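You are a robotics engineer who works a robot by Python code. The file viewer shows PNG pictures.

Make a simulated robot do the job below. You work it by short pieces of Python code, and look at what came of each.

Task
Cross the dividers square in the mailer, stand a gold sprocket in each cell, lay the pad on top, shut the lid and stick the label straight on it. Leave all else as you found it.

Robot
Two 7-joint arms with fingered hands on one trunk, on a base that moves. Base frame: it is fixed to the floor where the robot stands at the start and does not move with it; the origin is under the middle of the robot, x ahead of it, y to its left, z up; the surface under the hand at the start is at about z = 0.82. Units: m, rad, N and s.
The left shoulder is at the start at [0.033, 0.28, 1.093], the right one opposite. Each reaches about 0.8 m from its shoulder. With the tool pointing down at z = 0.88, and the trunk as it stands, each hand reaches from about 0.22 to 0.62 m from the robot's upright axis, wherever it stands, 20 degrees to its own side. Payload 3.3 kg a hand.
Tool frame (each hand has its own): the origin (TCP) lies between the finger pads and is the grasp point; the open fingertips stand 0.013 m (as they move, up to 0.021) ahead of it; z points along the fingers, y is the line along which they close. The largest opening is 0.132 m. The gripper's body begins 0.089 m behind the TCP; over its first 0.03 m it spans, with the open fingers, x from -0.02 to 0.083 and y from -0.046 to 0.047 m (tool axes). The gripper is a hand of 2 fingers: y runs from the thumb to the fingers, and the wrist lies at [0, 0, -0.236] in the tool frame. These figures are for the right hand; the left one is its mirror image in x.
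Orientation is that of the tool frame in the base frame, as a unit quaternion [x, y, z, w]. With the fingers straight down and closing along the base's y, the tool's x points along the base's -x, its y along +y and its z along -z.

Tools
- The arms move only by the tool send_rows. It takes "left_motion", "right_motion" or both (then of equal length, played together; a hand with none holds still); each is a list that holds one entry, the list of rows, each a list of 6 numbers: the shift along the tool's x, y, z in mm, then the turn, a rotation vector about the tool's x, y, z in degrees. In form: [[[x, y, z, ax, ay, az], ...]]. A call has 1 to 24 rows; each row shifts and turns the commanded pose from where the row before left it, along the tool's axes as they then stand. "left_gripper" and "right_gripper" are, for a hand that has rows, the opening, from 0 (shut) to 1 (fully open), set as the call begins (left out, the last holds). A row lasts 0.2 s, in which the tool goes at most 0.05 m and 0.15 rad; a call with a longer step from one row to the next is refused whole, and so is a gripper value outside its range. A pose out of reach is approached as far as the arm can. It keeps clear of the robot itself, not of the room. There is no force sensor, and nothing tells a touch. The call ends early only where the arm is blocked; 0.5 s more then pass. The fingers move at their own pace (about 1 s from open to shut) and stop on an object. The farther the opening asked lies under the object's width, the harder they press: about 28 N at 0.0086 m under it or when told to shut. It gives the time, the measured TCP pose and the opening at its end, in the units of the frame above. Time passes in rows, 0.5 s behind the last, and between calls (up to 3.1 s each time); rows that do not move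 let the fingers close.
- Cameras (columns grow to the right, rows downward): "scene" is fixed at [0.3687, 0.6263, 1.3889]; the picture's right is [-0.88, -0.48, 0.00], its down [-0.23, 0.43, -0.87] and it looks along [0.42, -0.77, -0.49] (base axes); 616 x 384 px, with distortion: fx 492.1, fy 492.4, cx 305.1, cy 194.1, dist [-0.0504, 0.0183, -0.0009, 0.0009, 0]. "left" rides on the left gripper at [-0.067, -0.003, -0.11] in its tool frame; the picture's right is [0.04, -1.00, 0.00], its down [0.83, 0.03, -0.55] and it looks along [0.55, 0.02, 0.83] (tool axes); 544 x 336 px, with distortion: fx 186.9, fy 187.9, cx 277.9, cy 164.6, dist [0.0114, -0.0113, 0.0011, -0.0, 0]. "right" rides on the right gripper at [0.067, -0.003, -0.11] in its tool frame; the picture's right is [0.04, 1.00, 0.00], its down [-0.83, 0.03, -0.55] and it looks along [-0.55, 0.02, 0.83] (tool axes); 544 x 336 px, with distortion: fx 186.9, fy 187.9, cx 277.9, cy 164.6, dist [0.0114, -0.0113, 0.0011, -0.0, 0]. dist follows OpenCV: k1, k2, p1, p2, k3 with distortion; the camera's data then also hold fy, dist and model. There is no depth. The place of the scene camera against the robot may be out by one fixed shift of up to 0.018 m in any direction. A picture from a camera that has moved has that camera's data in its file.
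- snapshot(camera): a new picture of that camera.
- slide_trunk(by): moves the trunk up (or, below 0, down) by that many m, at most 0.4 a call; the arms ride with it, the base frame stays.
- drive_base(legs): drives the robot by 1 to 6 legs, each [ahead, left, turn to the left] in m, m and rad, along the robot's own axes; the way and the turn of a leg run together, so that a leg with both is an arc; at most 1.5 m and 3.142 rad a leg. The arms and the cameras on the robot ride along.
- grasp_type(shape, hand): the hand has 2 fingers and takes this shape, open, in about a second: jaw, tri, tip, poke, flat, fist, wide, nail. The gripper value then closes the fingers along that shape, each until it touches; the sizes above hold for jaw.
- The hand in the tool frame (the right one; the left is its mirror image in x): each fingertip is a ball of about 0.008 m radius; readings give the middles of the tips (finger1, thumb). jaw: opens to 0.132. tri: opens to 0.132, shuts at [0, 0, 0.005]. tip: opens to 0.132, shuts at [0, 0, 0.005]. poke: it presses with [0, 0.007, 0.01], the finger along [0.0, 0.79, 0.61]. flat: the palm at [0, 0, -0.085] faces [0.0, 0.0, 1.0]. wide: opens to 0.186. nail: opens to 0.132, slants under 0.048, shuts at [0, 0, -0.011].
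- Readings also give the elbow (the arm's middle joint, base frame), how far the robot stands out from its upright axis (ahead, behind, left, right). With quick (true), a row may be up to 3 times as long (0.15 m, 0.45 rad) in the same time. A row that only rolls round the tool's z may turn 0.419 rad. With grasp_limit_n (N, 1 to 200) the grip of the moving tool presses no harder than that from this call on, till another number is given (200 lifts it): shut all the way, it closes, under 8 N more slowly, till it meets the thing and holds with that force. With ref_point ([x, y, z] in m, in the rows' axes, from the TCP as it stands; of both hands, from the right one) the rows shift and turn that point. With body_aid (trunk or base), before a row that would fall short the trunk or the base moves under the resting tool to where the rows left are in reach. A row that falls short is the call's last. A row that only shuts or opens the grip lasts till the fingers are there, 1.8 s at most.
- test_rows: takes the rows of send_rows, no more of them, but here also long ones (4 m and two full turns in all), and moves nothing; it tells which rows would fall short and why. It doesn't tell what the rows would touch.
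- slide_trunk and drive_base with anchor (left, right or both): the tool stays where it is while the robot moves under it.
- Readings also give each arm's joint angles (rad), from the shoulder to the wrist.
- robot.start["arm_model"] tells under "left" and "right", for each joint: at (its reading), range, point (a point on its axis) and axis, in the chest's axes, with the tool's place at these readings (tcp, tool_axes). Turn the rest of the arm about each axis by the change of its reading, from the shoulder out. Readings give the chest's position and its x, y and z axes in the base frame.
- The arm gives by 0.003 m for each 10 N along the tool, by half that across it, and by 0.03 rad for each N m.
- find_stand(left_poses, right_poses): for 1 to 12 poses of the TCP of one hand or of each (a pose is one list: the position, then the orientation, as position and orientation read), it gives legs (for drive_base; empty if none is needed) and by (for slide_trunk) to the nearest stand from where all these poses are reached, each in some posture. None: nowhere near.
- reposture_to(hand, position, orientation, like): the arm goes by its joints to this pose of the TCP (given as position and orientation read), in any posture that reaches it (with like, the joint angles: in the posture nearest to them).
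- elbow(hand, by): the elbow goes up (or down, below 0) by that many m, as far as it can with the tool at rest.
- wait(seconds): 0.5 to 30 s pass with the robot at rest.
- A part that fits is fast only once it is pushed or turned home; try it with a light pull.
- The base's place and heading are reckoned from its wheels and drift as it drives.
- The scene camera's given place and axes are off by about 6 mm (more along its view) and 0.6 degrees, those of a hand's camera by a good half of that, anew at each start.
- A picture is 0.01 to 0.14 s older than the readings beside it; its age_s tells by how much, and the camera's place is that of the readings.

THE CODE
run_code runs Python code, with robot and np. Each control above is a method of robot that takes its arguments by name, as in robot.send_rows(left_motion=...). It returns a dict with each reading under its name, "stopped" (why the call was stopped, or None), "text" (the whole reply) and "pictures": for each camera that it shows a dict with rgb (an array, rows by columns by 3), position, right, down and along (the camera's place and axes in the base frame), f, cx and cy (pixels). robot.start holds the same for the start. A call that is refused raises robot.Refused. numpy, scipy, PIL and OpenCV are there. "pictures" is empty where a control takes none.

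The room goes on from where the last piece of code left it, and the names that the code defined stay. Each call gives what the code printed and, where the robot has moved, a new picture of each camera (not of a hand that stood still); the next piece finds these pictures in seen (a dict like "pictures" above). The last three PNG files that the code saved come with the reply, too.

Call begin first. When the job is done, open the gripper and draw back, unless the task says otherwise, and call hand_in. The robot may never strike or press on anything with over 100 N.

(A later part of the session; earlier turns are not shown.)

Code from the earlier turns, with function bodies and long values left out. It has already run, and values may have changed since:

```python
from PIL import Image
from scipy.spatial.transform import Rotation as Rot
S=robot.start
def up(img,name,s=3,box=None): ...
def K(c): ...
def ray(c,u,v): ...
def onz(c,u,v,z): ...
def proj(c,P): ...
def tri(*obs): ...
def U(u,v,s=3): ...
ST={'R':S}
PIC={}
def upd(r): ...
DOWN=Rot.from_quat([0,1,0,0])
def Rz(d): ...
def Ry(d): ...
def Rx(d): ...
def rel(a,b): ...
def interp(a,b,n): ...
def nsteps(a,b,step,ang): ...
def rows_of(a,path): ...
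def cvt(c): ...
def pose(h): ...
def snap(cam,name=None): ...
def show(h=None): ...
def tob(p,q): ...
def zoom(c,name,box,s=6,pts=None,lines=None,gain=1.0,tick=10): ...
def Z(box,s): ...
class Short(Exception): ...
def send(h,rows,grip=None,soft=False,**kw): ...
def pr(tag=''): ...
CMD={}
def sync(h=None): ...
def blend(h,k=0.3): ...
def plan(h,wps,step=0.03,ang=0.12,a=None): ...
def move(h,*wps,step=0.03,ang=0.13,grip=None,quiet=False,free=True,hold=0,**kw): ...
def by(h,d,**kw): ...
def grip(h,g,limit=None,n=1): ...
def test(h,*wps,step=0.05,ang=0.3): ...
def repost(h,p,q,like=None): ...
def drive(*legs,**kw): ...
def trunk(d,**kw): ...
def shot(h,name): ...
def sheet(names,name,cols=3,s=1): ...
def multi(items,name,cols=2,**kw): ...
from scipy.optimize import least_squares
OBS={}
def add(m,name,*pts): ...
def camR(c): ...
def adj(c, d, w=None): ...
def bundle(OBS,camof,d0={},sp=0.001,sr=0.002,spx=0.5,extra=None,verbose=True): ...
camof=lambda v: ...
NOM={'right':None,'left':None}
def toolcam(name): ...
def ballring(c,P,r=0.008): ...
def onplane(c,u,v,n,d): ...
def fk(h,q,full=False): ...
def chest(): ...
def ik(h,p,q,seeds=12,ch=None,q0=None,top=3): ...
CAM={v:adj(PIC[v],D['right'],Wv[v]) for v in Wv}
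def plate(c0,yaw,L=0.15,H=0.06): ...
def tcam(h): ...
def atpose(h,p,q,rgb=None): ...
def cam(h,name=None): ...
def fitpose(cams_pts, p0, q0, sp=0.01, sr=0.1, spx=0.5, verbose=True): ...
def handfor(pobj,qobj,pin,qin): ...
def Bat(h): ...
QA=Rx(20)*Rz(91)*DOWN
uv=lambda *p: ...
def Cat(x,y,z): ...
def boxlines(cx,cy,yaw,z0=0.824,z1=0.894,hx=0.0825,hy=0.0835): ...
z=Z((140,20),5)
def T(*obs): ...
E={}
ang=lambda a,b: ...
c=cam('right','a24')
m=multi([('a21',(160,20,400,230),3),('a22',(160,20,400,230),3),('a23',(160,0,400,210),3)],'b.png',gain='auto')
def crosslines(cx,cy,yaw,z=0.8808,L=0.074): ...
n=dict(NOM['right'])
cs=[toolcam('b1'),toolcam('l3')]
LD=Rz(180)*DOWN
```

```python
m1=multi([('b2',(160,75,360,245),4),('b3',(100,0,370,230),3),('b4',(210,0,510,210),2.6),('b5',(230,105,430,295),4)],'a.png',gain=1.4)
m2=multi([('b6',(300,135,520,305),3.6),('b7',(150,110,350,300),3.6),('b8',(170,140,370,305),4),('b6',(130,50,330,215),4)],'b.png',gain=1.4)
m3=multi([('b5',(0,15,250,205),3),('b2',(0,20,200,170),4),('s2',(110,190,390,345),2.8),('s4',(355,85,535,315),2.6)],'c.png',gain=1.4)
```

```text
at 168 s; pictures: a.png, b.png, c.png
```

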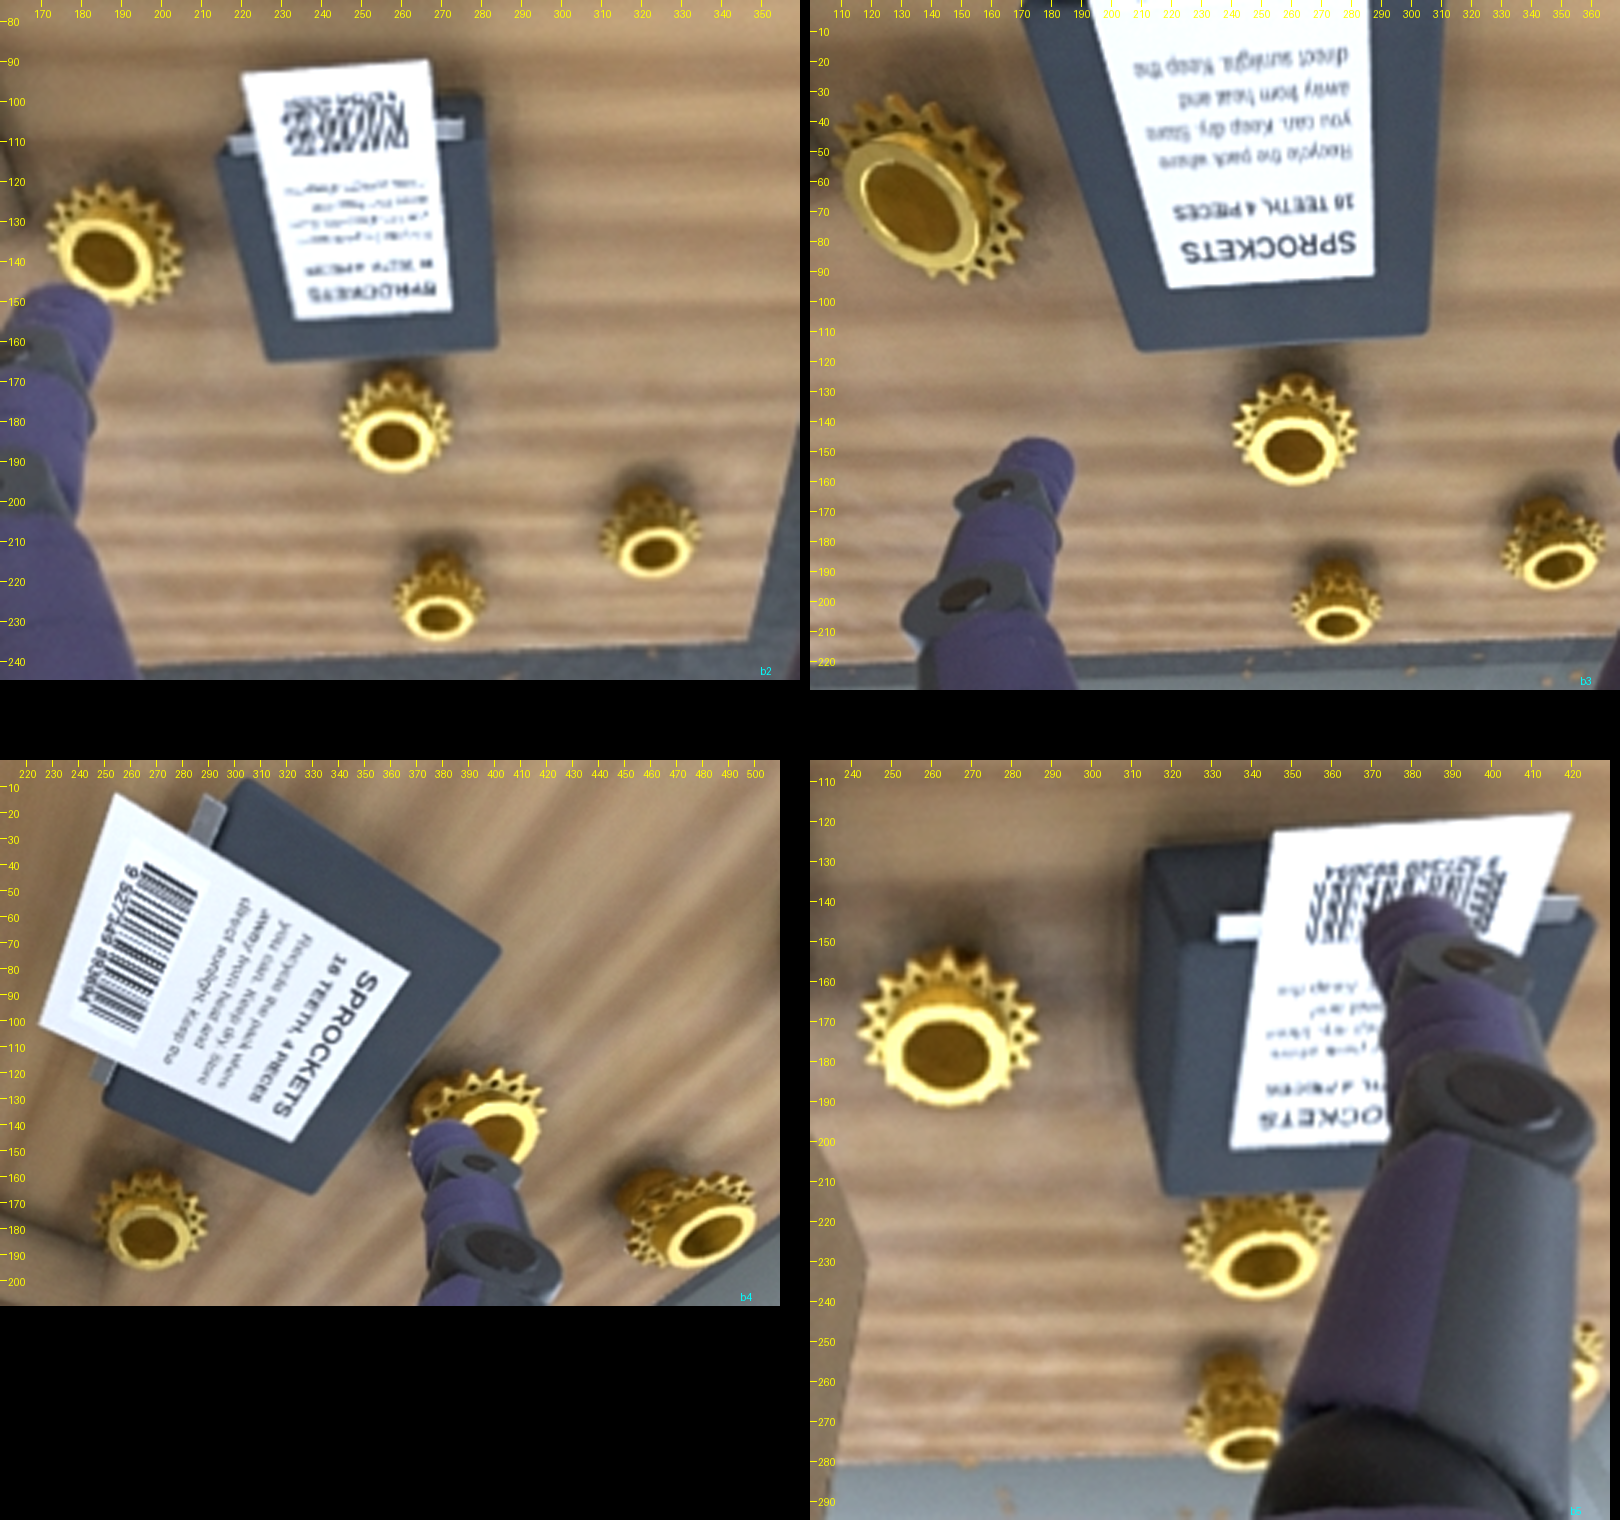

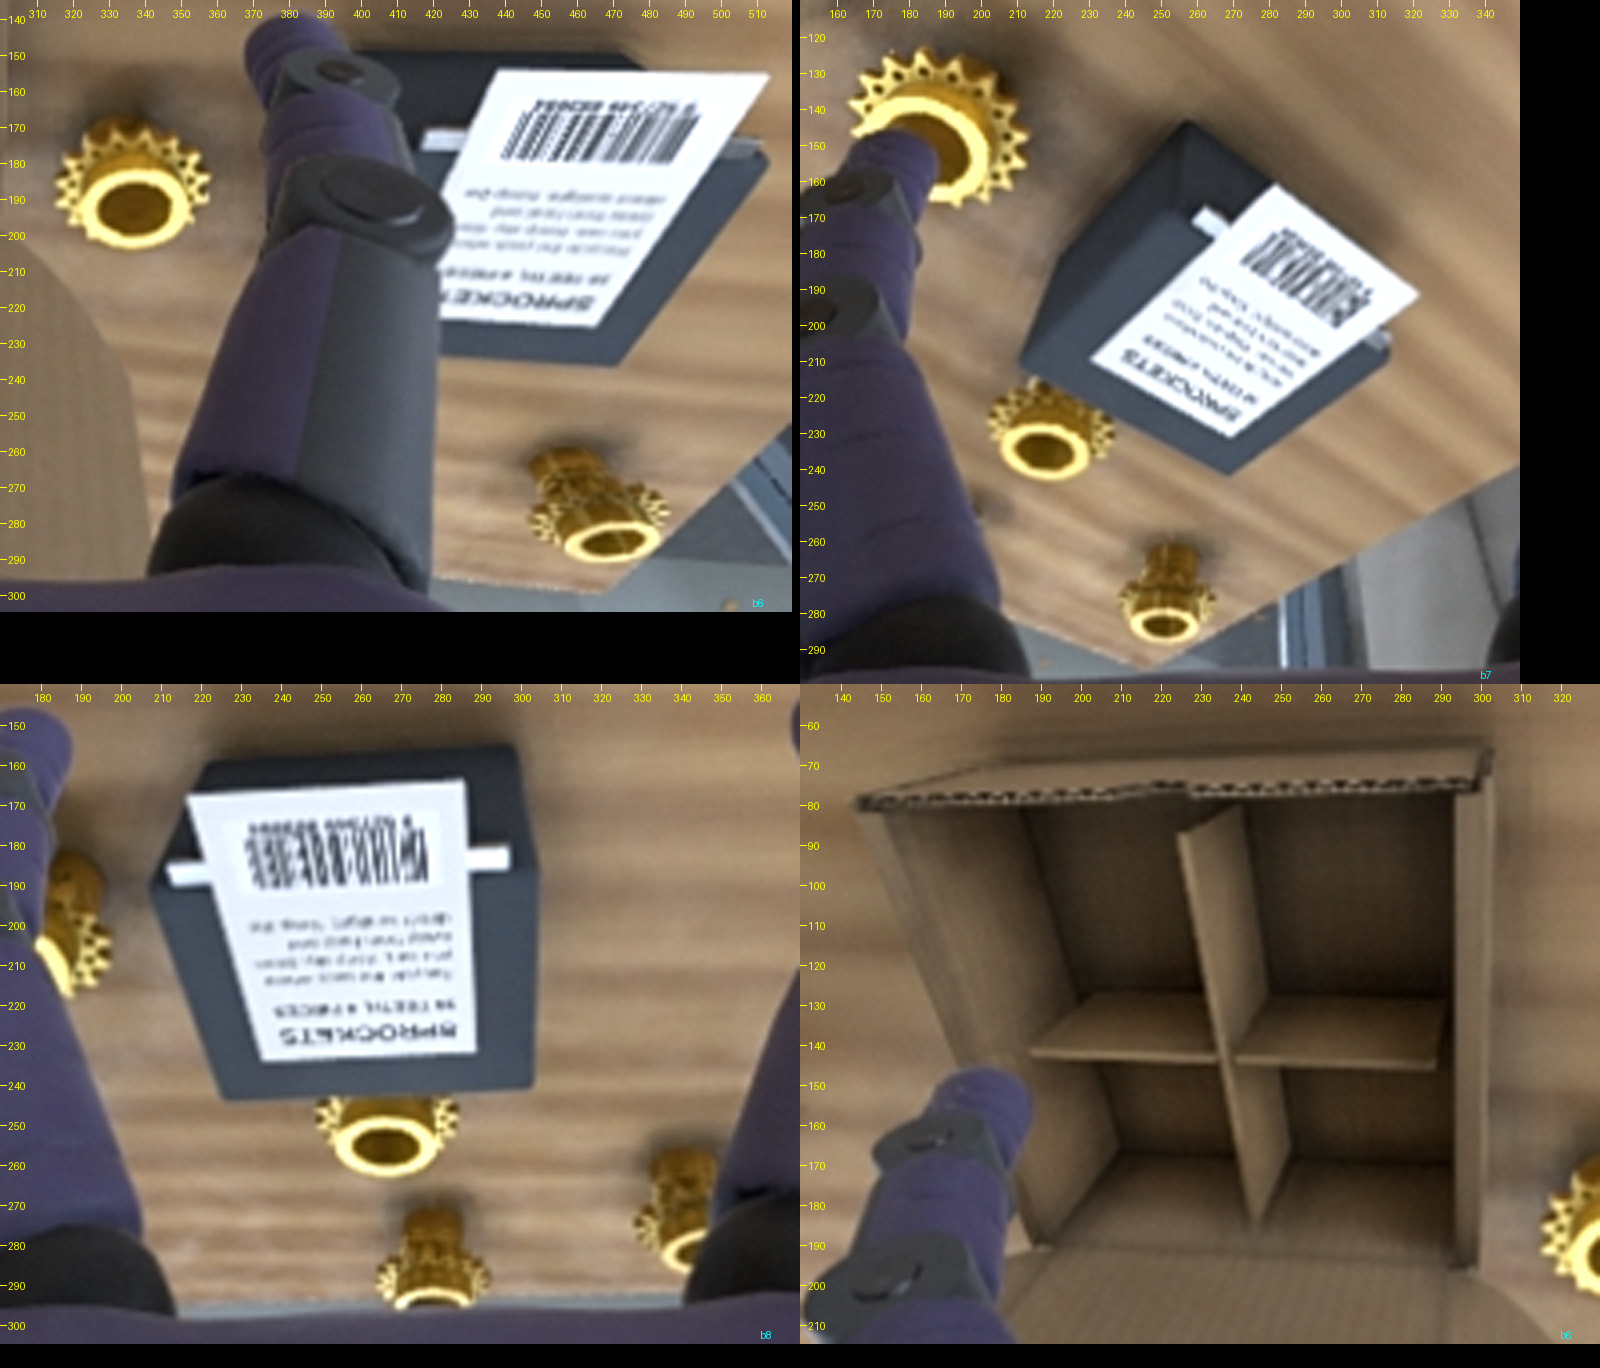

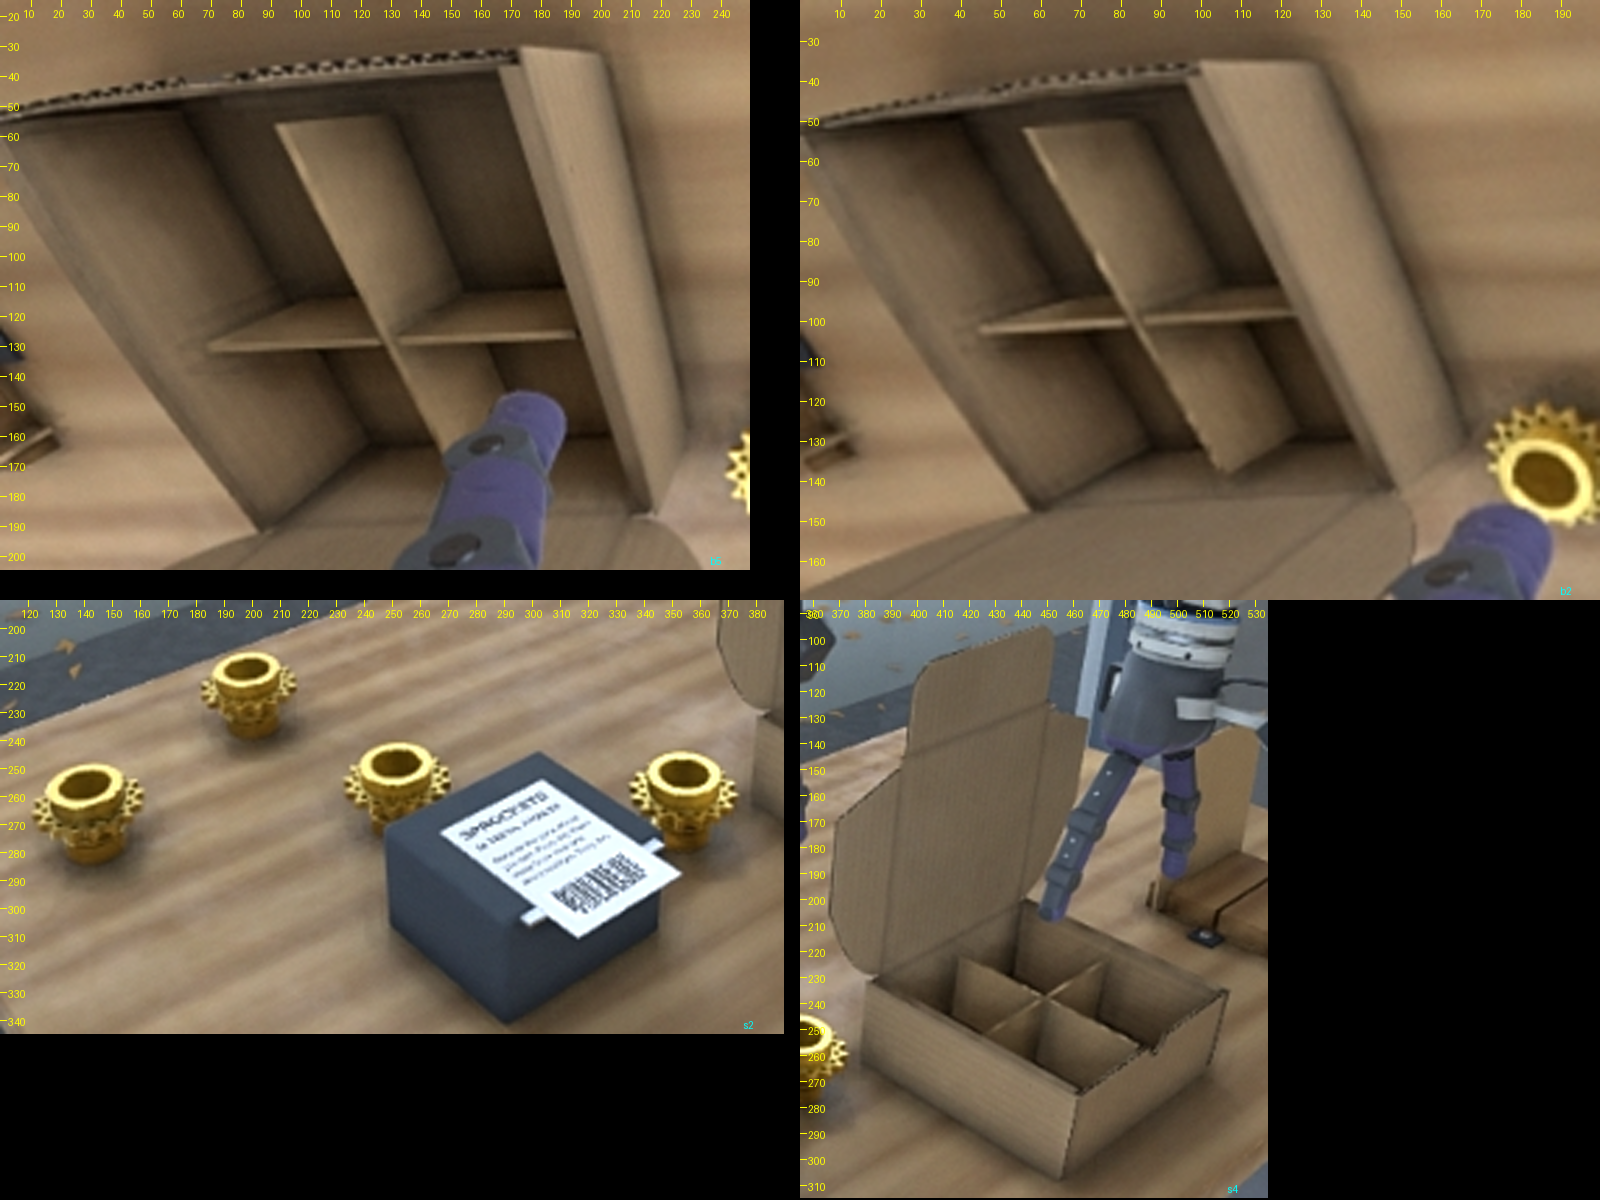

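```python
add(m1,'LFR',(241,73),(38,1024),(1273,831)); add(m2,'LFR',(498,69),(1276,183),(187,796)); add(m3,'LFR',(682,873))
add(m1,'LFL',(430,60),(115,793),(1572,813)); add(m2,'LFL',(770,74),(1420,294),(465,779)); add(m3,'LFL',(578,938))
add(m1,'LBR',(295,320),(1169,289),(292,1143),(1230,1149)); add(m2,'LBR',(1090,359),(262,1062)); add(m3,'LBR',(542,780))
add(m1,'LBL',(452,310),(1375,275),(411,972)); add(m2,'LBL',(597,327),(1230,437),(477,1052)); add(m3,'LBL',(440,832))
add(m1,'S1',(104,257),(909,205),(149,1239),(946,1056)); add(m2,'S1',(135,209)); add(m3,'S1',(683,774))
add(m1,'S2',(393,441),(1294,452),(1264,1266)); add(m2,'S2',(1044,451),(385,1146)); add(m3,'S2',(397,762))
add(m1,'S3',(438,619),(1337,624),(712,1237),(1249,1449)); add(m3,'S3',(247,669))
add(m1,'S4',(654,553),(1559,566)); add(m2,'S4',(612,541),(1165,625)); add(m3,'S4',(87,786))
add(m1,'KBR',(267,362),(1136,352),(313,1196),(1165,1196)); add(m2,'KBR',(1019,364),(222,1101))
add(m1,'KBL',(498,349),(1429,333),(503,951)); add(m2,'KBL',(617,366),(1228,475),(535,1089))
add(m2,'FRt',(853,797)); add(m3,'FLt',(521,47),(1199,60),(1079,1093)); add(m3,'FRt',(1228,991)); add(m3,'FLb',(1063,1179))
za=lambda X,Y:('a24',)+Z((140,20),5)(X,Y)
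add(za,'FRt',(180,118)); add(za,'FLt',(1183,168)); add(za,'S1',(1131,809))
add(za,'cBf',(712,227)); add(m2,'cBf',(1184,833)); add(m3,'cBf',(278,126),(1025,129))
add(za,'cAr',(376,580)); add(m2,'cAr',(1030,1053)); add(m3,'cAr',(208,349),(979,331))
add(za,'cAl',(979,572)); add(m2,'cAl',(1435,1065)); add(m3,'cAl',(577,334))
add(za,'cC',(694,576)); add(m2,'cC',(1227,1059)); add(m3,'cC',(391,341),(1137,321))
zs=lambda X,Y:('s1',)+Z((350,80),6)(X,Y)
for n_,p in dict(P_tl=(908,383),P_tr=(1110,290),A_tl=(1130,718),B_tl=(996,668),scrL=(963,800)).items(): add(zs,n_,p)
for k in ('iBRb','iBLb','A_bl'): OBS.pop(k,None)
D,Wv,PT=bundle(OBS,camof)
```

```text
left mount mm [ 0.2642  0.4839 -3.7461] deg [-0.0624  0.543  -0.2646] sd [1.0351 1.7741 2.4548] [0.1767 0.1721 0.1493]
right mount mm [-0.8708  0.6534  5.1213] deg [-0.1308  0.153  -0.1459] sd [0.8431 1.741  2.5015] [0.134  0.1396 0.1282]
scene mount mm [ 1.4905 14.4865 -0.9294] deg [ 0.3076 -0.0546 -0.1682] sd [2.6631 4.4052 3.0183] [0.2429 0.1628 0.1611]
a1 [-0.1 -0.4  0.1] [-0.    0.   -0.09]
a10 [ 0.2 -0.4 -0.1] [-0.01 -0.05  0.01]
a2 [-0.3  0.3 -0. ] [0.04 0.06 0.05]
a24 [ 0.  -0.3 -0.3] [-0.02  0.03 -0.02]
a3 [0.1 0.3 0.5] [ 0.05 -0.04 -0.02]
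a4 [0.4 0.8 0.8] [ 0.05 -0.07  0.01]
a5 [-1.  -0.6 -0. ] [-0.02  0.02  0.01]
a7 [-0.8 -0.1 -0.4] [0.   0.06 0.06]
a8 [0.8 0.1 0.3] [-0.04 -0.    0.04]
a9 [ 0.4  0.1 -1.5] [-0.02  0.03 -0.02]
b2 [-0.4  0.3 -0.2] [ 0.03  0.03 -0.02]
b3 [ 0.6 -0.4 -0.3] [ 0.   -0.06  0.02]
b4 [-0.2  0.2  0.4] [ 0.    0.01 -0.2 ]
b5 [-0.3  0.1  0.1] [-0.02  0.03  0.06]
b6 [ 0.3  0.  -0.1] [ 0.01 -0.02  0.01]
b7 [-0.  -0.2  0.4] [-0.02 -0.01  0.08]
b8 [0.2 0.1 0. ] [ 0.02 -0.    0.01]
s1 [ 0.  0. -0.] [0. 0. 0.]
s2 [-0. -0.  0.] [-0.  0. -0.]
s4 [ 0.  0. -0.] [ 0. -0.  0.]
A_tr [ 0.4757 -0.3607  0.8793] [0.2 1.4 0.7]
A_tl [ 0.4731 -0.2113  0.8796] [0.5 0.1 0.3 0.2 0.1 0.1 0.2 0.4 1. ]
A_slot [ 0.4744 -0.2855  0.8799] [0.4 0.3 0.3 0.8 0.3 0.3]
B_tr [ 0.5243 -0.3591  0.8815] [0.9 0.3 0.8 0.3 0.1 0.1 0.4]
B_tl [ 0.5228 -0.2108  0.8808] [0.4 0.8 0.1 0.4 0.4 0.3 0.2 0.1 0.1]
P_tr [ 0.5791 -0.3584  0.9726] [0.3 0.2 0.6]
P_tl [ 0.5771 -0.2098  0.9729] [0.3 0.1 0.3 0.2]
scrR [ 0.524  -0.3585  0.8259] [0.1 0.8 1.  1.4 0.9]
scrL [ 0.5222 -0.2112  0.8259] [0.6 0.8 0.4 0.4 0.6 0.8 0.7 0.5]
tabRf [ 0.5134 -0.367   0.8208] [0.1 0.2 0.1]
tabLf [ 0.5111 -0.2034  0.8196] [0.3 0.6 0.  0.8 0.3]
tabLb [ 0.5341 -0.2036  0.821 ] [0.2 0.3 0.  0.2]
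rackFR [ 0.4608 -0.3452  0.8431] [0.4 0.5 0.8 0.4 0.1]
rackFL [ 0.4586 -0.2263  0.8422] [0.5 0.5 0.3 1.8 0.5 1.4 0.4]
FRt [ 0.4238 -0.0483  0.8884] [1.1 0.8 1.5 0.7 1.  1.2 0.5 0.6 0.3]
FLt [0.4207 0.1346 0.889 ] [0.2 0.2 0.2 0.2 0.4 0.2 0.4 0.1 1.5 0.2]
FRb [ 0.4243 -0.0481  0.8219] [0.2 0.1 0.9 1.  0.2 0.5]
FLb [0.4207 0.1346 0.8234] [1.  0.2 0.5 0.4]
BRt [ 0.5938 -0.0466  0.8896] [0.2 0.2 0.5 0.4]
iFLb [0.4242 0.1296 0.8213] [0.2 0.3 1.1]
iBLt [0.5895 0.1317 0.8878] [0.1 0.2 0.3]
LFR [0.5056 0.2926 0.8952] [0.1 0.2 0.4 0.2 0.3 0.4 0.3]
LFL [0.5034 0.3692 0.895 ] [0.3 0.2 0.3 0.2 0.3 0.4 0. ]
LBR [0.6211 0.296  0.8955] [0.4 0.3 0.2 0.1 0.1 0.3 0.4]
LBL [0.6182 0.373  0.8959] [0.2 0.1 0.2 0.2 0.4 0.2 0.1]
S1 [0.5976 0.1972 0.8682] [0.3 0.4 0.3 0.3 0.  1.1 0.2]
S2 [0.7233 0.332  0.8677] [0.2 0.2 0.1 0.1 0.2 0.3]
S3 [0.8876 0.3497 0.8678] [0.3 0.4 0.4 0.2 0.1]
S4 [0.8255 0.4971 0.8681] [0.1 0.1 0.1 0.3 0.1]
KBR [0.6474 0.2762 0.8932] [0.1 0.5 0.3 0.2 0.8 0.2]
KBL [0.6437 0.3945 0.8931] [0.3 0.5 0.4 0.1 0.5 0.3]
cBf [0.4368 0.0449 0.8776] [0.4 0.5 0.5 0.4]
cAr [ 0.5117 -0.0284  0.8771] [0.7 0.1 0.5 0. ]
cAl [0.511  0.1199 0.8765] [0.1 0.  0. ]
cC [0.5116 0.0462 0.8765] [0.3 0.1 0.3 0.1]
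at 168 s; pictures: none, as the robot has not moved
```

```python
MOUNT={k:D[k].copy() for k in D}
for v in PIC: CAM[v]=adj(PIC[v],MOUNT[camof(v)],Wv.get(v))
c=CAM['b5']
def dist(m,a,b,z): 
    A=m(*a);B=m(*b); return np.linalg.norm(onz(CAM[A[0]],*A[1:],z)-onz(CAM[B[0]],*B[1:],z))
print('hub',dist(m1,(886,1056),(1008,1058),0.868),'bore',dist(m1,(902,1056),(990,1057),0.868),'teeth',dist(m1,(858,1032),(1040,1038),0.853))
print('S2 hub',dist(m1,(1254,452),(1336,452),0.868),'teeth',dist(m1,(1232,436),(1358,436),0.853))
zs=lambda X,Y:('s1',)+Z((350,80),6)(X,Y); zr=lambda X,Y:('r1',)+Z((40,0),4)(X,Y); z6=lambda X,Y:('r6',)+U(X,Y)
print('Rflap top',T(zs(696,304),zr(636,688),z6(656,750)))
print('Rflap low',T(zs(668,490),zr(678,615),z6(688,632)))
print('lid TR',T(zs(604,262),zr(748,768),z6(790,816)))
print('lid TL',T(zs(277,388),zr(1062,860)))
print('Lflap top',T(zs(110,541),zr(1145,853)))
print('Lflap low',T(zs(97,757),m1(868,1260)))
print('tuck TR',T(zs(590,88),zr(770,888)))
zoom(CAM['s2'],'a.png',(110,200,230,295),12,gain=1.3);
zoom(CAM['b8'],'b.png',(240,225,370,305),10,gain=1.3);
```

```text
hub 0.04461024496121905 bore 0.032167410645615936 teeth 0.0697298515791334
S2 hub 0.04367110122671193 teeth 0.06967736240136109
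Rflap top (array([ 0.5954, -0.0926,  1.0264]), [0.0009, 0.0011, 0.0004])
Rflap low (array([ 0.5952, -0.0933,  0.9597]), [0.0012, 0.0018, 0.0009])
lid TR (array([ 0.5933, -0.0327,  1.0552]), [0.0008, 0.0018, 0.0015])
lid TL (array([0.589 , 0.1234, 1.0565]), [0.0002, 0.0002])
Lflap top (array([0.5941, 0.182 , 1.0258]), [0.0005, 0.0005])
Lflap low (array([0.5927, 0.1824, 0.9589]), [0.0006, 0.0006])
tuck TR (array([ 0.5923, -0.0111,  1.1155]), [0.0008, 0.0008])
at 168 s; pictures: a.png, b.png
```

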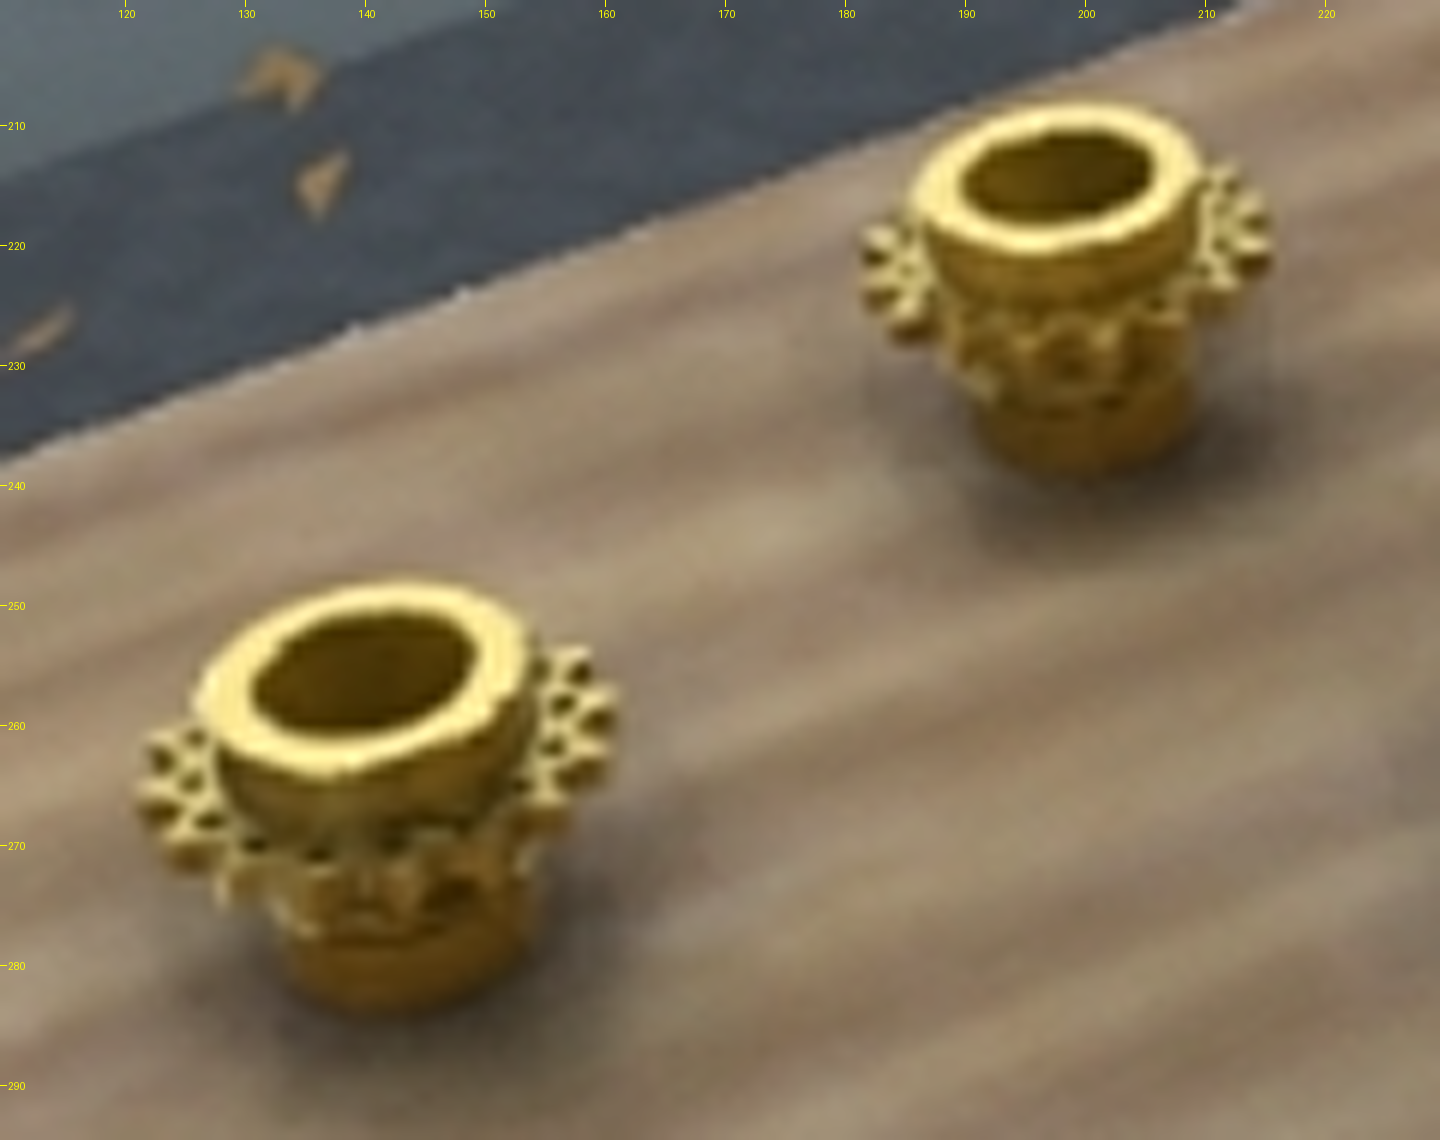

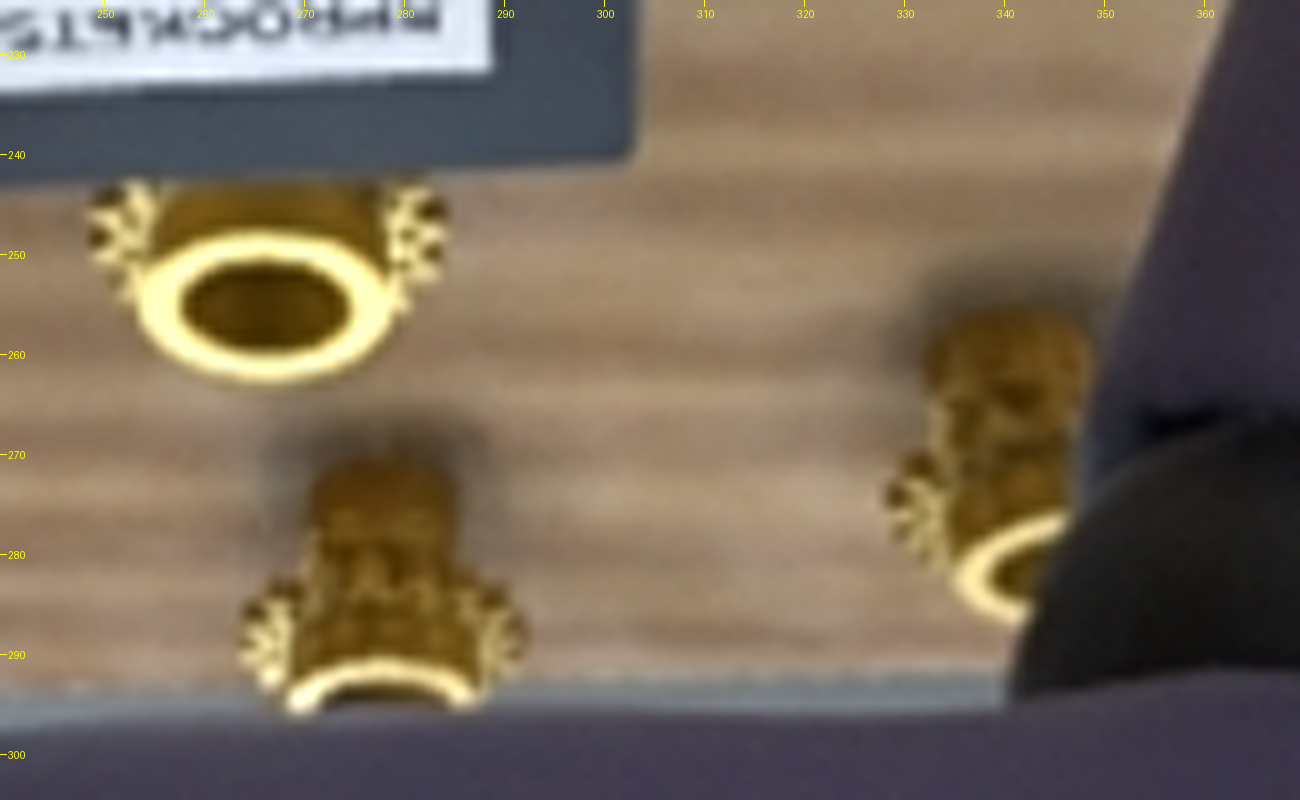

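```python
move('left',([0.56,0.40,1.02],Rz(50)*LD),hold=1)
ims=[];ims2=[]
for shp in ('tip','tri','nail','jaw'):
    upd(robot.grasp_type(shape=shp,hand='left'))
    grip('left',0.34,n=2); c=cam('left'); s=cam('scene'); t=c['tool']; tips=np.array(ST['R']['left_fingertips'])
    ims.append(zoom(t,None,(110,120,440,310),2.4,lines=[ballring(t,x) for x in tips],gain=1.5,tick=20))
    ims2.append(s['rgb'])
o=Image.new('RGB',(1600,920))
for i,im in enumerate(ims): o.paste(im,(800*(i%2),460*(i//2)))
o.save('a.png')
print(proj(s,CMD['left'][0]))
u,v=proj(s,CMD['left'][0])[0].astype(int)
up(np.hstack([a[max(0,v-130):v+20,u-55:u+55] for a in ims2]),'b.png',4)
```

```text
left at [0.5598 0.4011 1.0188] err mm [-0.2  1.1 -1.2] deg [ 0.1  0.1 -0.1] open 0.1322 t 170.1
left open 0.0448 tips [[-0.0001, 0.0298, 0.0038], [-0.0002, -0.0319, 0.0049]]
left open 0.0429 tips [[-0.0002, 0.0295, 0.0051], [-0.0004, -0.0307, 0.0058]]
left open 0.04 tips [[0.0, 0.0286, -0.0111], [0.0009, -0.0303, -0.0107]]
left open 0.0451 tips [[0.0003, 0.03, 0.0052], [-0.0003, -0.0297, 0.004]]
[[272.1989 227.6265]]
at 183 s; pictures: scene, left, a.png, b.png
```

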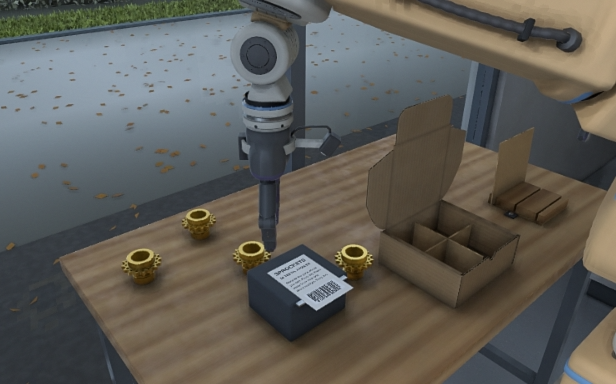

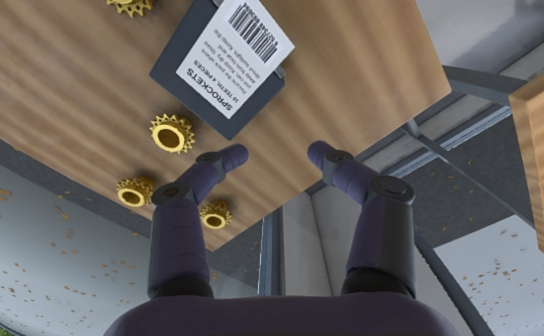

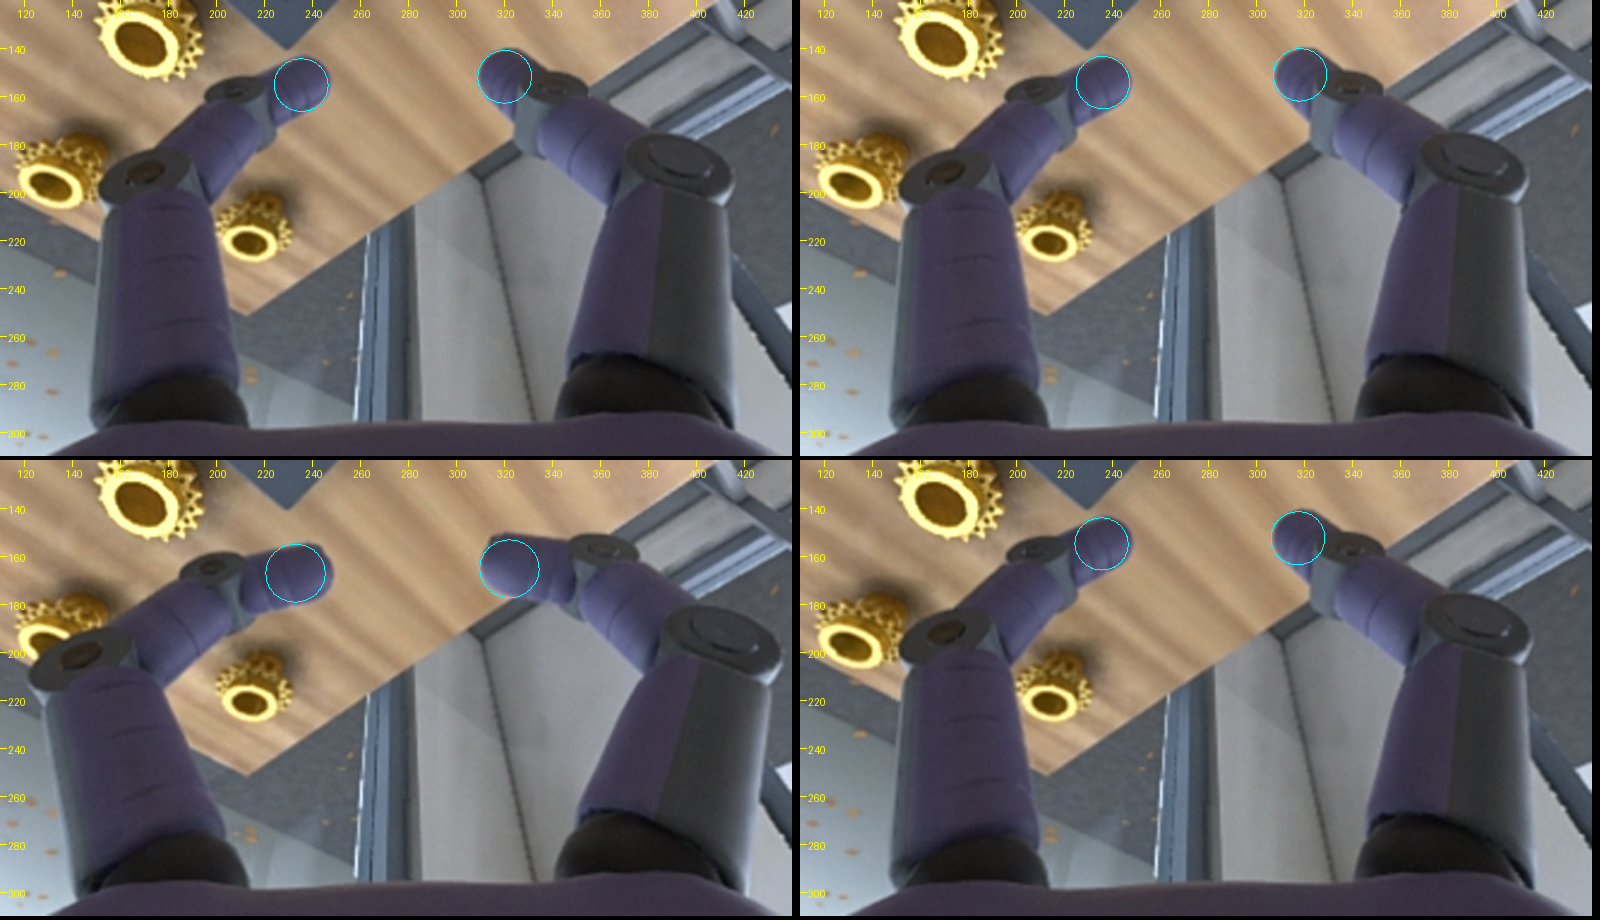

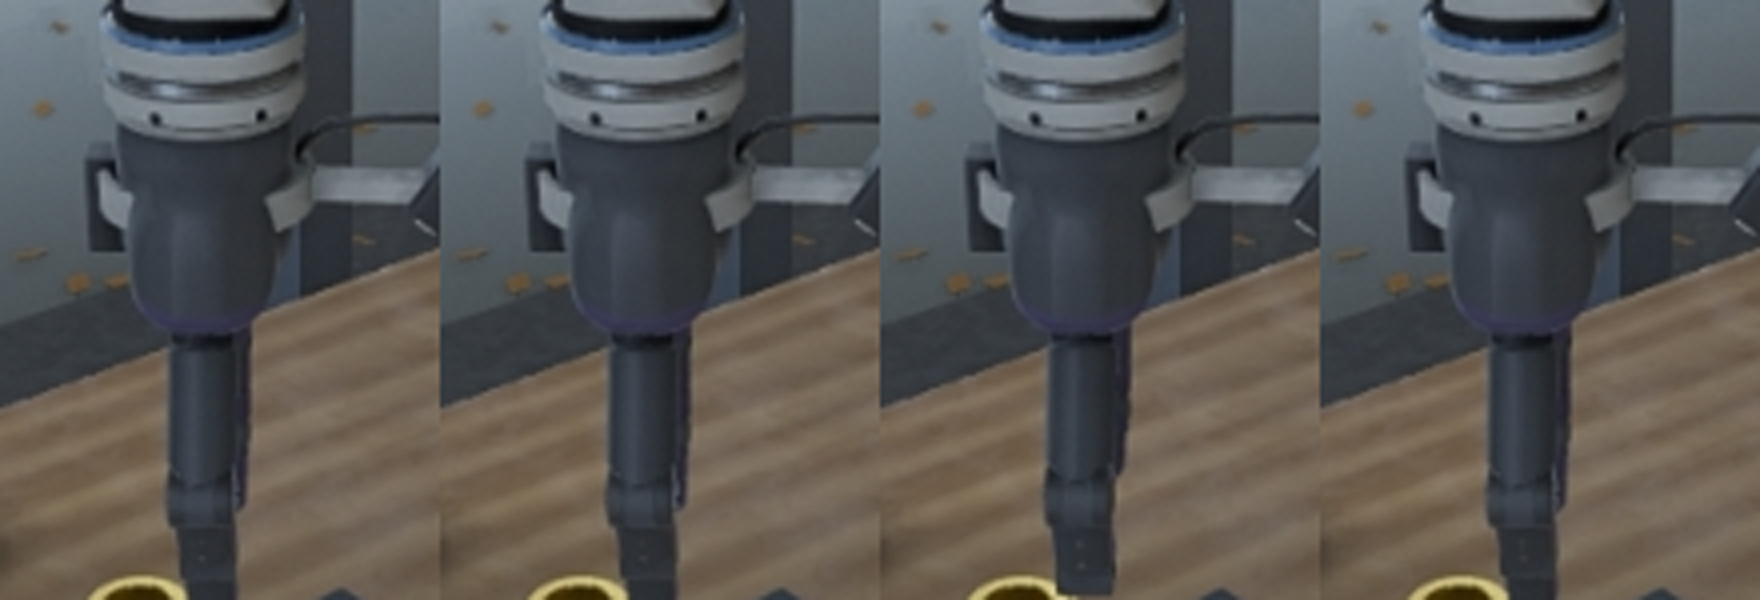

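```python
c=S['pictures']['left']
o,d1=ray(c,273,230);_,d2=ray(c,455,224)
def f(x): 
    a=o+d1*x[0];b=o+d2*x[1]; return [a[0]-b[0],a[2]-b[2],a[1]+b[1]]
x=least_squares(f,[.3,.4]).x; print(o+d1*x[0],o+d2*x[1])
for dx,zc in ((0,1.29),(0,1.15),(0.04,1.15),(0.04,1.2)):
    ch=(np.array([0.154+dx+(0.007 if zc<1.2 else 0),0.046,zc]),Ry(np.degrees(0.011+(1.29-zc)*0.28)).as_matrix())
    print('---',dx,zc)
    for n_,p,q in [('S3 45',PT['S3'],Ry(-45)*DOWN),('S3 60',PT['S3'],Ry(-60)*DOWN),('S3 45LD',PT['S3'],Ry(-45)*LD),('S4 45',PT['S4'],Rz(15)*Ry(-45)*DOWN),('S2 0',PT['S2'],LD),('BR',[0.551,0.006,0.87],Rz(-45)*LD),('FR',[0.472,0.006,0.87],Rz(-45)*LD)]:
        print(n_,ik('left',p,q,seeds=3,ch=ch,top=1))
```

```text
[0.0595 0.2113 0.8558] [ 0.0615 -0.2113  0.8532]
--- 0 1.29
S3 45 []
S3 60 []
S3 45LD []
S4 45 []
S2 0 []
BR []
FR []
--- 0 1.15
S3 45 [(0.35, array([ 1.24,  0.15, -0.34,  0.4 , -0.35, -0.72,  2.07]), array([0.46, 0.36, 1.07]))]
S3 60 [(0.52, array([ 1.  ,  0.32, -0.64,  0.84, -0.24, -0.56,  2.38]), array([0.42, 0.4 , 1.01]))]
S3 45LD [(0.3, array([ 1.18,  0.1 , -0.13,  0.48, -0.2 , -0.81, -1.33]), array([0.45, 0.35, 1.05]))]
S4 45 [(0.44, array([ 1.01,  0.51, -0.38,  0.92, -0.61, -0.89,  2.56]), array([0.4 , 0.46, 1.02]))]
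S2 0 [(0.26, array([ 1.33,  0.06,  0.12,  0.42, -0.61, -1.73, -1.06]), array([0.46, 0.35, 1.09]))]
BR []
FR []
--- 0.04 1.15
S3 45 [(0.46, array([ 1.07,  0.34, -0.5 ,  0.91, -0.64, -0.85,  2.54]), array([0.47, 0.41, 1.03]))]
S3 60 [(0.28, array([ 0.97,  0.53, -0.88,  1.18, -0.28, -0.66,  2.72]), array([0.44, 0.45, 1.01]))]
S3 45LD [(0.66, array([ 1.48,  0.46, -1.56,  0.89, -0.7 , -0.34,  0.27]), array([0.49, 0.43, 1.11]))]
S4 45 [(0.38, array([ 0.82,  0.54, -0.19,  1.22, -0.74, -1.03,  2.62]), array([0.41, 0.47, 0.99]))]
S2 0 [(0.15, array([ 1.85,  0.13, -2.42,  0.74, -1.14,  0.75,  0.68]), array([0.5 , 0.35, 1.2 ]))]
BR []
FR []
--- 0.04 1.2
S3 45 [(0.48, array([ 1.07,  0.31, -0.67,  0.71, -0.51, -0.66,  2.52]), array([0.46, 0.4 , 1.08]))]
S3 60 [(0.51, array([ 0.86,  0.4 , -0.77,  0.98, -0.14, -0.54,  2.49]), array([0.43, 0.42, 1.03]))]
S3 45LD [(0.57, array([ 1.36,  0.37, -1.57,  0.69, -0.57, -0.27,  0.17]), array([0.48, 0.4 , 1.13]))]
S4 45 [(0.4, array([ 0.79,  0.56, -0.37,  1.1 , -0.56, -0.87,  2.6 ]), array([0.4 , 0.47, 1.04]))]
S2 0 [(0.21, array([ 1.13,  0.06,  0.25,  0.6 , -1.03, -1.8 , -0.72]), array([0.48, 0.35, 1.09]))]
BR []
FR []
at 183 s; pictures: none, as the robot has not moved
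```

```python
move('right',([0.42,-0.28,1.13],DOWN))
move('left',([0.58,0.44,1.15],LD),grip=0.55)
trunk(-0.14)
Q4=Rz(10)*Ry(-45)*DOWN; Q3=Ry(-52)*DOWN
Q4b=Rz(10)*Ry(-35)*LD; Q3b=Ry(-45)*LD
test('left',([0.75,0.48,0.97],Q4b),(PT['S4'],Q4b),([0.82,0.49,0.92],Q4b),([0.52,0.48,0.92],Q4b),([0.52,0.48,0.865],Q4b))
test('left',([0.80,0.35,0.99],Q3b),(PT['S3'],Q3b))
for p,q in ((PT['S4'],Q4),(PT['S3'],Q3),([0.50,0.48,0.865],Q4),([0.60,0.48,0.865],Q3)): print(ik('left',p,q,seeds=5))
```

```text
right at [ 0.4192 -0.2806  1.1284] err mm [-0.8 -0.6 -1.6] deg [ 0.  -0.2  0.3] open 0.1318 t 184.0
left at [0.5823 0.4429 1.1489] err mm [ 2.3  2.9 -1.1] deg [ 0.2  0.2 -0.2] open 0.071 t 186.2
left p [0.5804 0.4405 1.0108] z [-0.001  0.004 -1.   ] y [-0.002 -1.    -0.004] open 0.071 q [ 2.36  0.63 -2.31  1.39 -1.46  0.61  0.57] elb [0.37 0.48 1.31]
right p [ 0.4198 -0.2814  0.9905] z [-0.     0.002 -1.   ] y [0.002 1.    0.002] open 0.1318 q [ 2.48  0.96 -1.96  2.39 -1.46  0.57  1.37] elb [ 0.3  -0.46  1.29]
 chest [0.1599 0.0468 1.1535] base [0.1551, -0.0125, -0.383] trunk [-0.434, 0.326]
every row is in reach
every row is in reach
[(0.41, array([ 1.68,  0.64, -2.15,  0.94, -0.49, -0.1 , -2.51]), array([0.43, 0.48, 1.15])), (0.29, array([ 1.08,  0.6 , -0.6 ,  0.87, -0.72, -0.69,  2.72]), array([0.4 , 0.48, 1.05])), (0.13, array([ 1.61, -0.07,  1.95,  0.89,  0.66, -0.27, -0.66]), array([0.47, 0.33, 1.14]))]
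[(0.41, array([ 1.54,  0.3 , -2.06,  0.66, -0.39, -0.11, -2.59]), array([0.46, 0.39, 1.12])), (0.0, array([ 1.54, -0.2 ,  2.07,  0.65,  0.43, -0.16, -0.61]), array([0.47, 0.29, 1.12]))]
[(0.03, array([ 1.29,  1.68, -1.72,  2.49, -0.51, -0.88, -2.67]), array([0.17, 0.62, 1.15])), (0.02, array([ 2.28,  0.72,  2.54,  2.49,  0.97, -0.86, -2.88]), array([0.36, 0.53, 1.27]))]
[(0.11, array([ 2.01,  0.31,  2.46,  2.11,  1.18, -0.77, -2.48]), array([0.44, 0.43, 1.24])), (0.04, array([-0.06,  0.8 ,  0.33,  2.12, -1.03, -0.74,  2.96]), array([0.18, 0.54, 0.96])), (0.0, array([ 1.54,  1.51, -2.01,  2.15, -0.19, -0.62, -3.  ]), array([0.22, 0.62, 1.14]))]
at 188 s; pictures: scene, right, left
```

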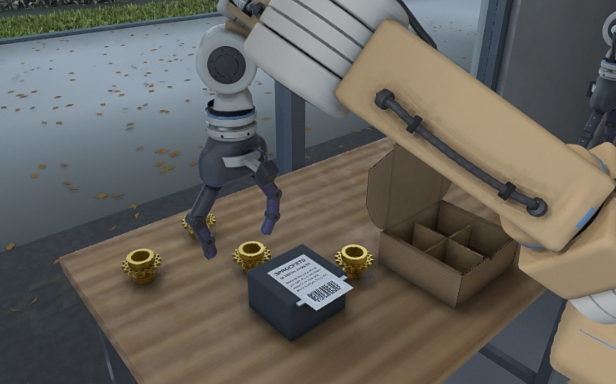

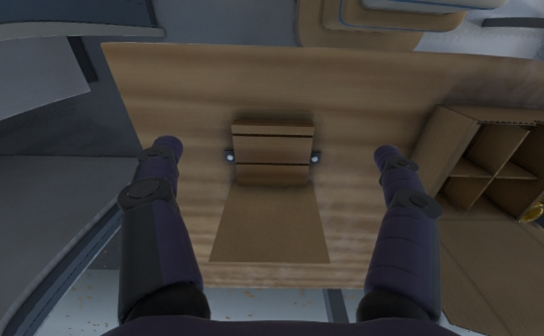

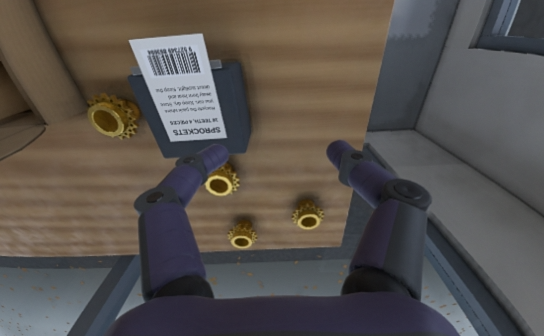

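```python
from scipy.ndimage import map_coordinates
from scipy.optimize import minimize
TT=np.linspace(0,2*np.pi,48,endpoint=False); CIRC=np.stack([np.cos(TT),np.sin(TT),0*TT],1)
def ring(P,r): return np.vstack([P+r*CIRC,P+r*CIRC[:1]])
def findring(c,P,R=0.012,q=None,freez=False):
    g=c['rgb'].astype(float); g=(g[...,0]+g[...,1])/2
    C=CIRC if q is None else q.apply(CIRC); ax=np.eye(3) if q is None else q.as_matrix()
    def samp(Q,r):
        uv=proj(c,Q+r*C); return map_coordinates(g,[uv[:,1],uv[:,0]],order=1,mode='nearest')
    def score(d):
        Q=P+ax@np.array([d[0],d[1],d[2] if len(d)>2 else 0])
        return np.mean(np.clip(samp(Q,0.0175)-samp(Q,0.0145),-30,80))+0.5*np.mean(np.clip(samp(Q,0.021)-samp(Q,0.024),-30,60))
    G=np.arange(-R,R+1e-6,0.0015); best=max(((score((a,b)),a,b) for a in G for b in G))
    x0=np.array(list(best[1:])+([0] if freez else []))*1000
    s=minimize(lambda x:-score(x/1000),x0,method='Nelder-Mead',options=dict(initial_simplex=np.vstack([x0,x0+np.eye(len(x0))]),xatol=0.02))
    d=np.zeros(3); d[:len(x0)]=s.x/1000
    return P+ax@d,-s.fun
for v in ('b2','b3','b5'):
    print(v,[findring(CAM[v],PT[k],0.006) for k in ('S1','S2')])
def tcpfor(tip,q): return np.array(tip,float)-q.apply([0,0,0.0045])
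GZ=0.8625
def hover(S_,q,h=0.035,g=0.5,via=()):
    P=np.array([S_[0],S_[1],GZ])
    move('left',*via,(tcpfor(P,q)-q.apply([0,0,h*0.5])+[0,0,h*0.5+0.005],q),grip=g,hold=2)
    c=cam('left','b9'); P2,sc_=findring(c,np.array([S_[0],S_[1],0.868])); print('found',P2,round(sc_,1))
    zoom(c,'a.png',(150,50,410,230),5,lines=[ring(P2,0.016),ring(P2,0.0225)],gain=1.2)
    return P2
Q2=Ry(-18)*LD
P=hover(PT['S2'],Q2,via=[([0.68,0.35,0.99],Q2),([0.72,0.332,0.94],Q2)])
```

```text
b2 [(array([0.5987, 0.1977, 0.8682]), np.float64(102.4107851103273)), (array([0.7227, 0.3325, 0.8677]), np.float64(102.05086106971532))]
b3 [(array([0.5992, 0.1982, 0.8682]), np.float64(72.64707755749961)), (array([0.7237, 0.3322, 0.8677]), np.float64(108.43162247800662))]
b5 [(array([0.598 , 0.1968, 0.8682]), np.float64(108.7144762557411)), (array([0.7232, 0.3324, 0.8677]), np.float64(104.31713949651814))]
left at [0.7159 0.3303 0.9045] err mm [-0.6 -1.7 -1.4] deg [-0.1  0.1 -0.1] open 0.0663 t 191.4
found [0.7239 0.3329 0.868 ] 109.4
at 191 s; pictures: scene, left, a.png
```

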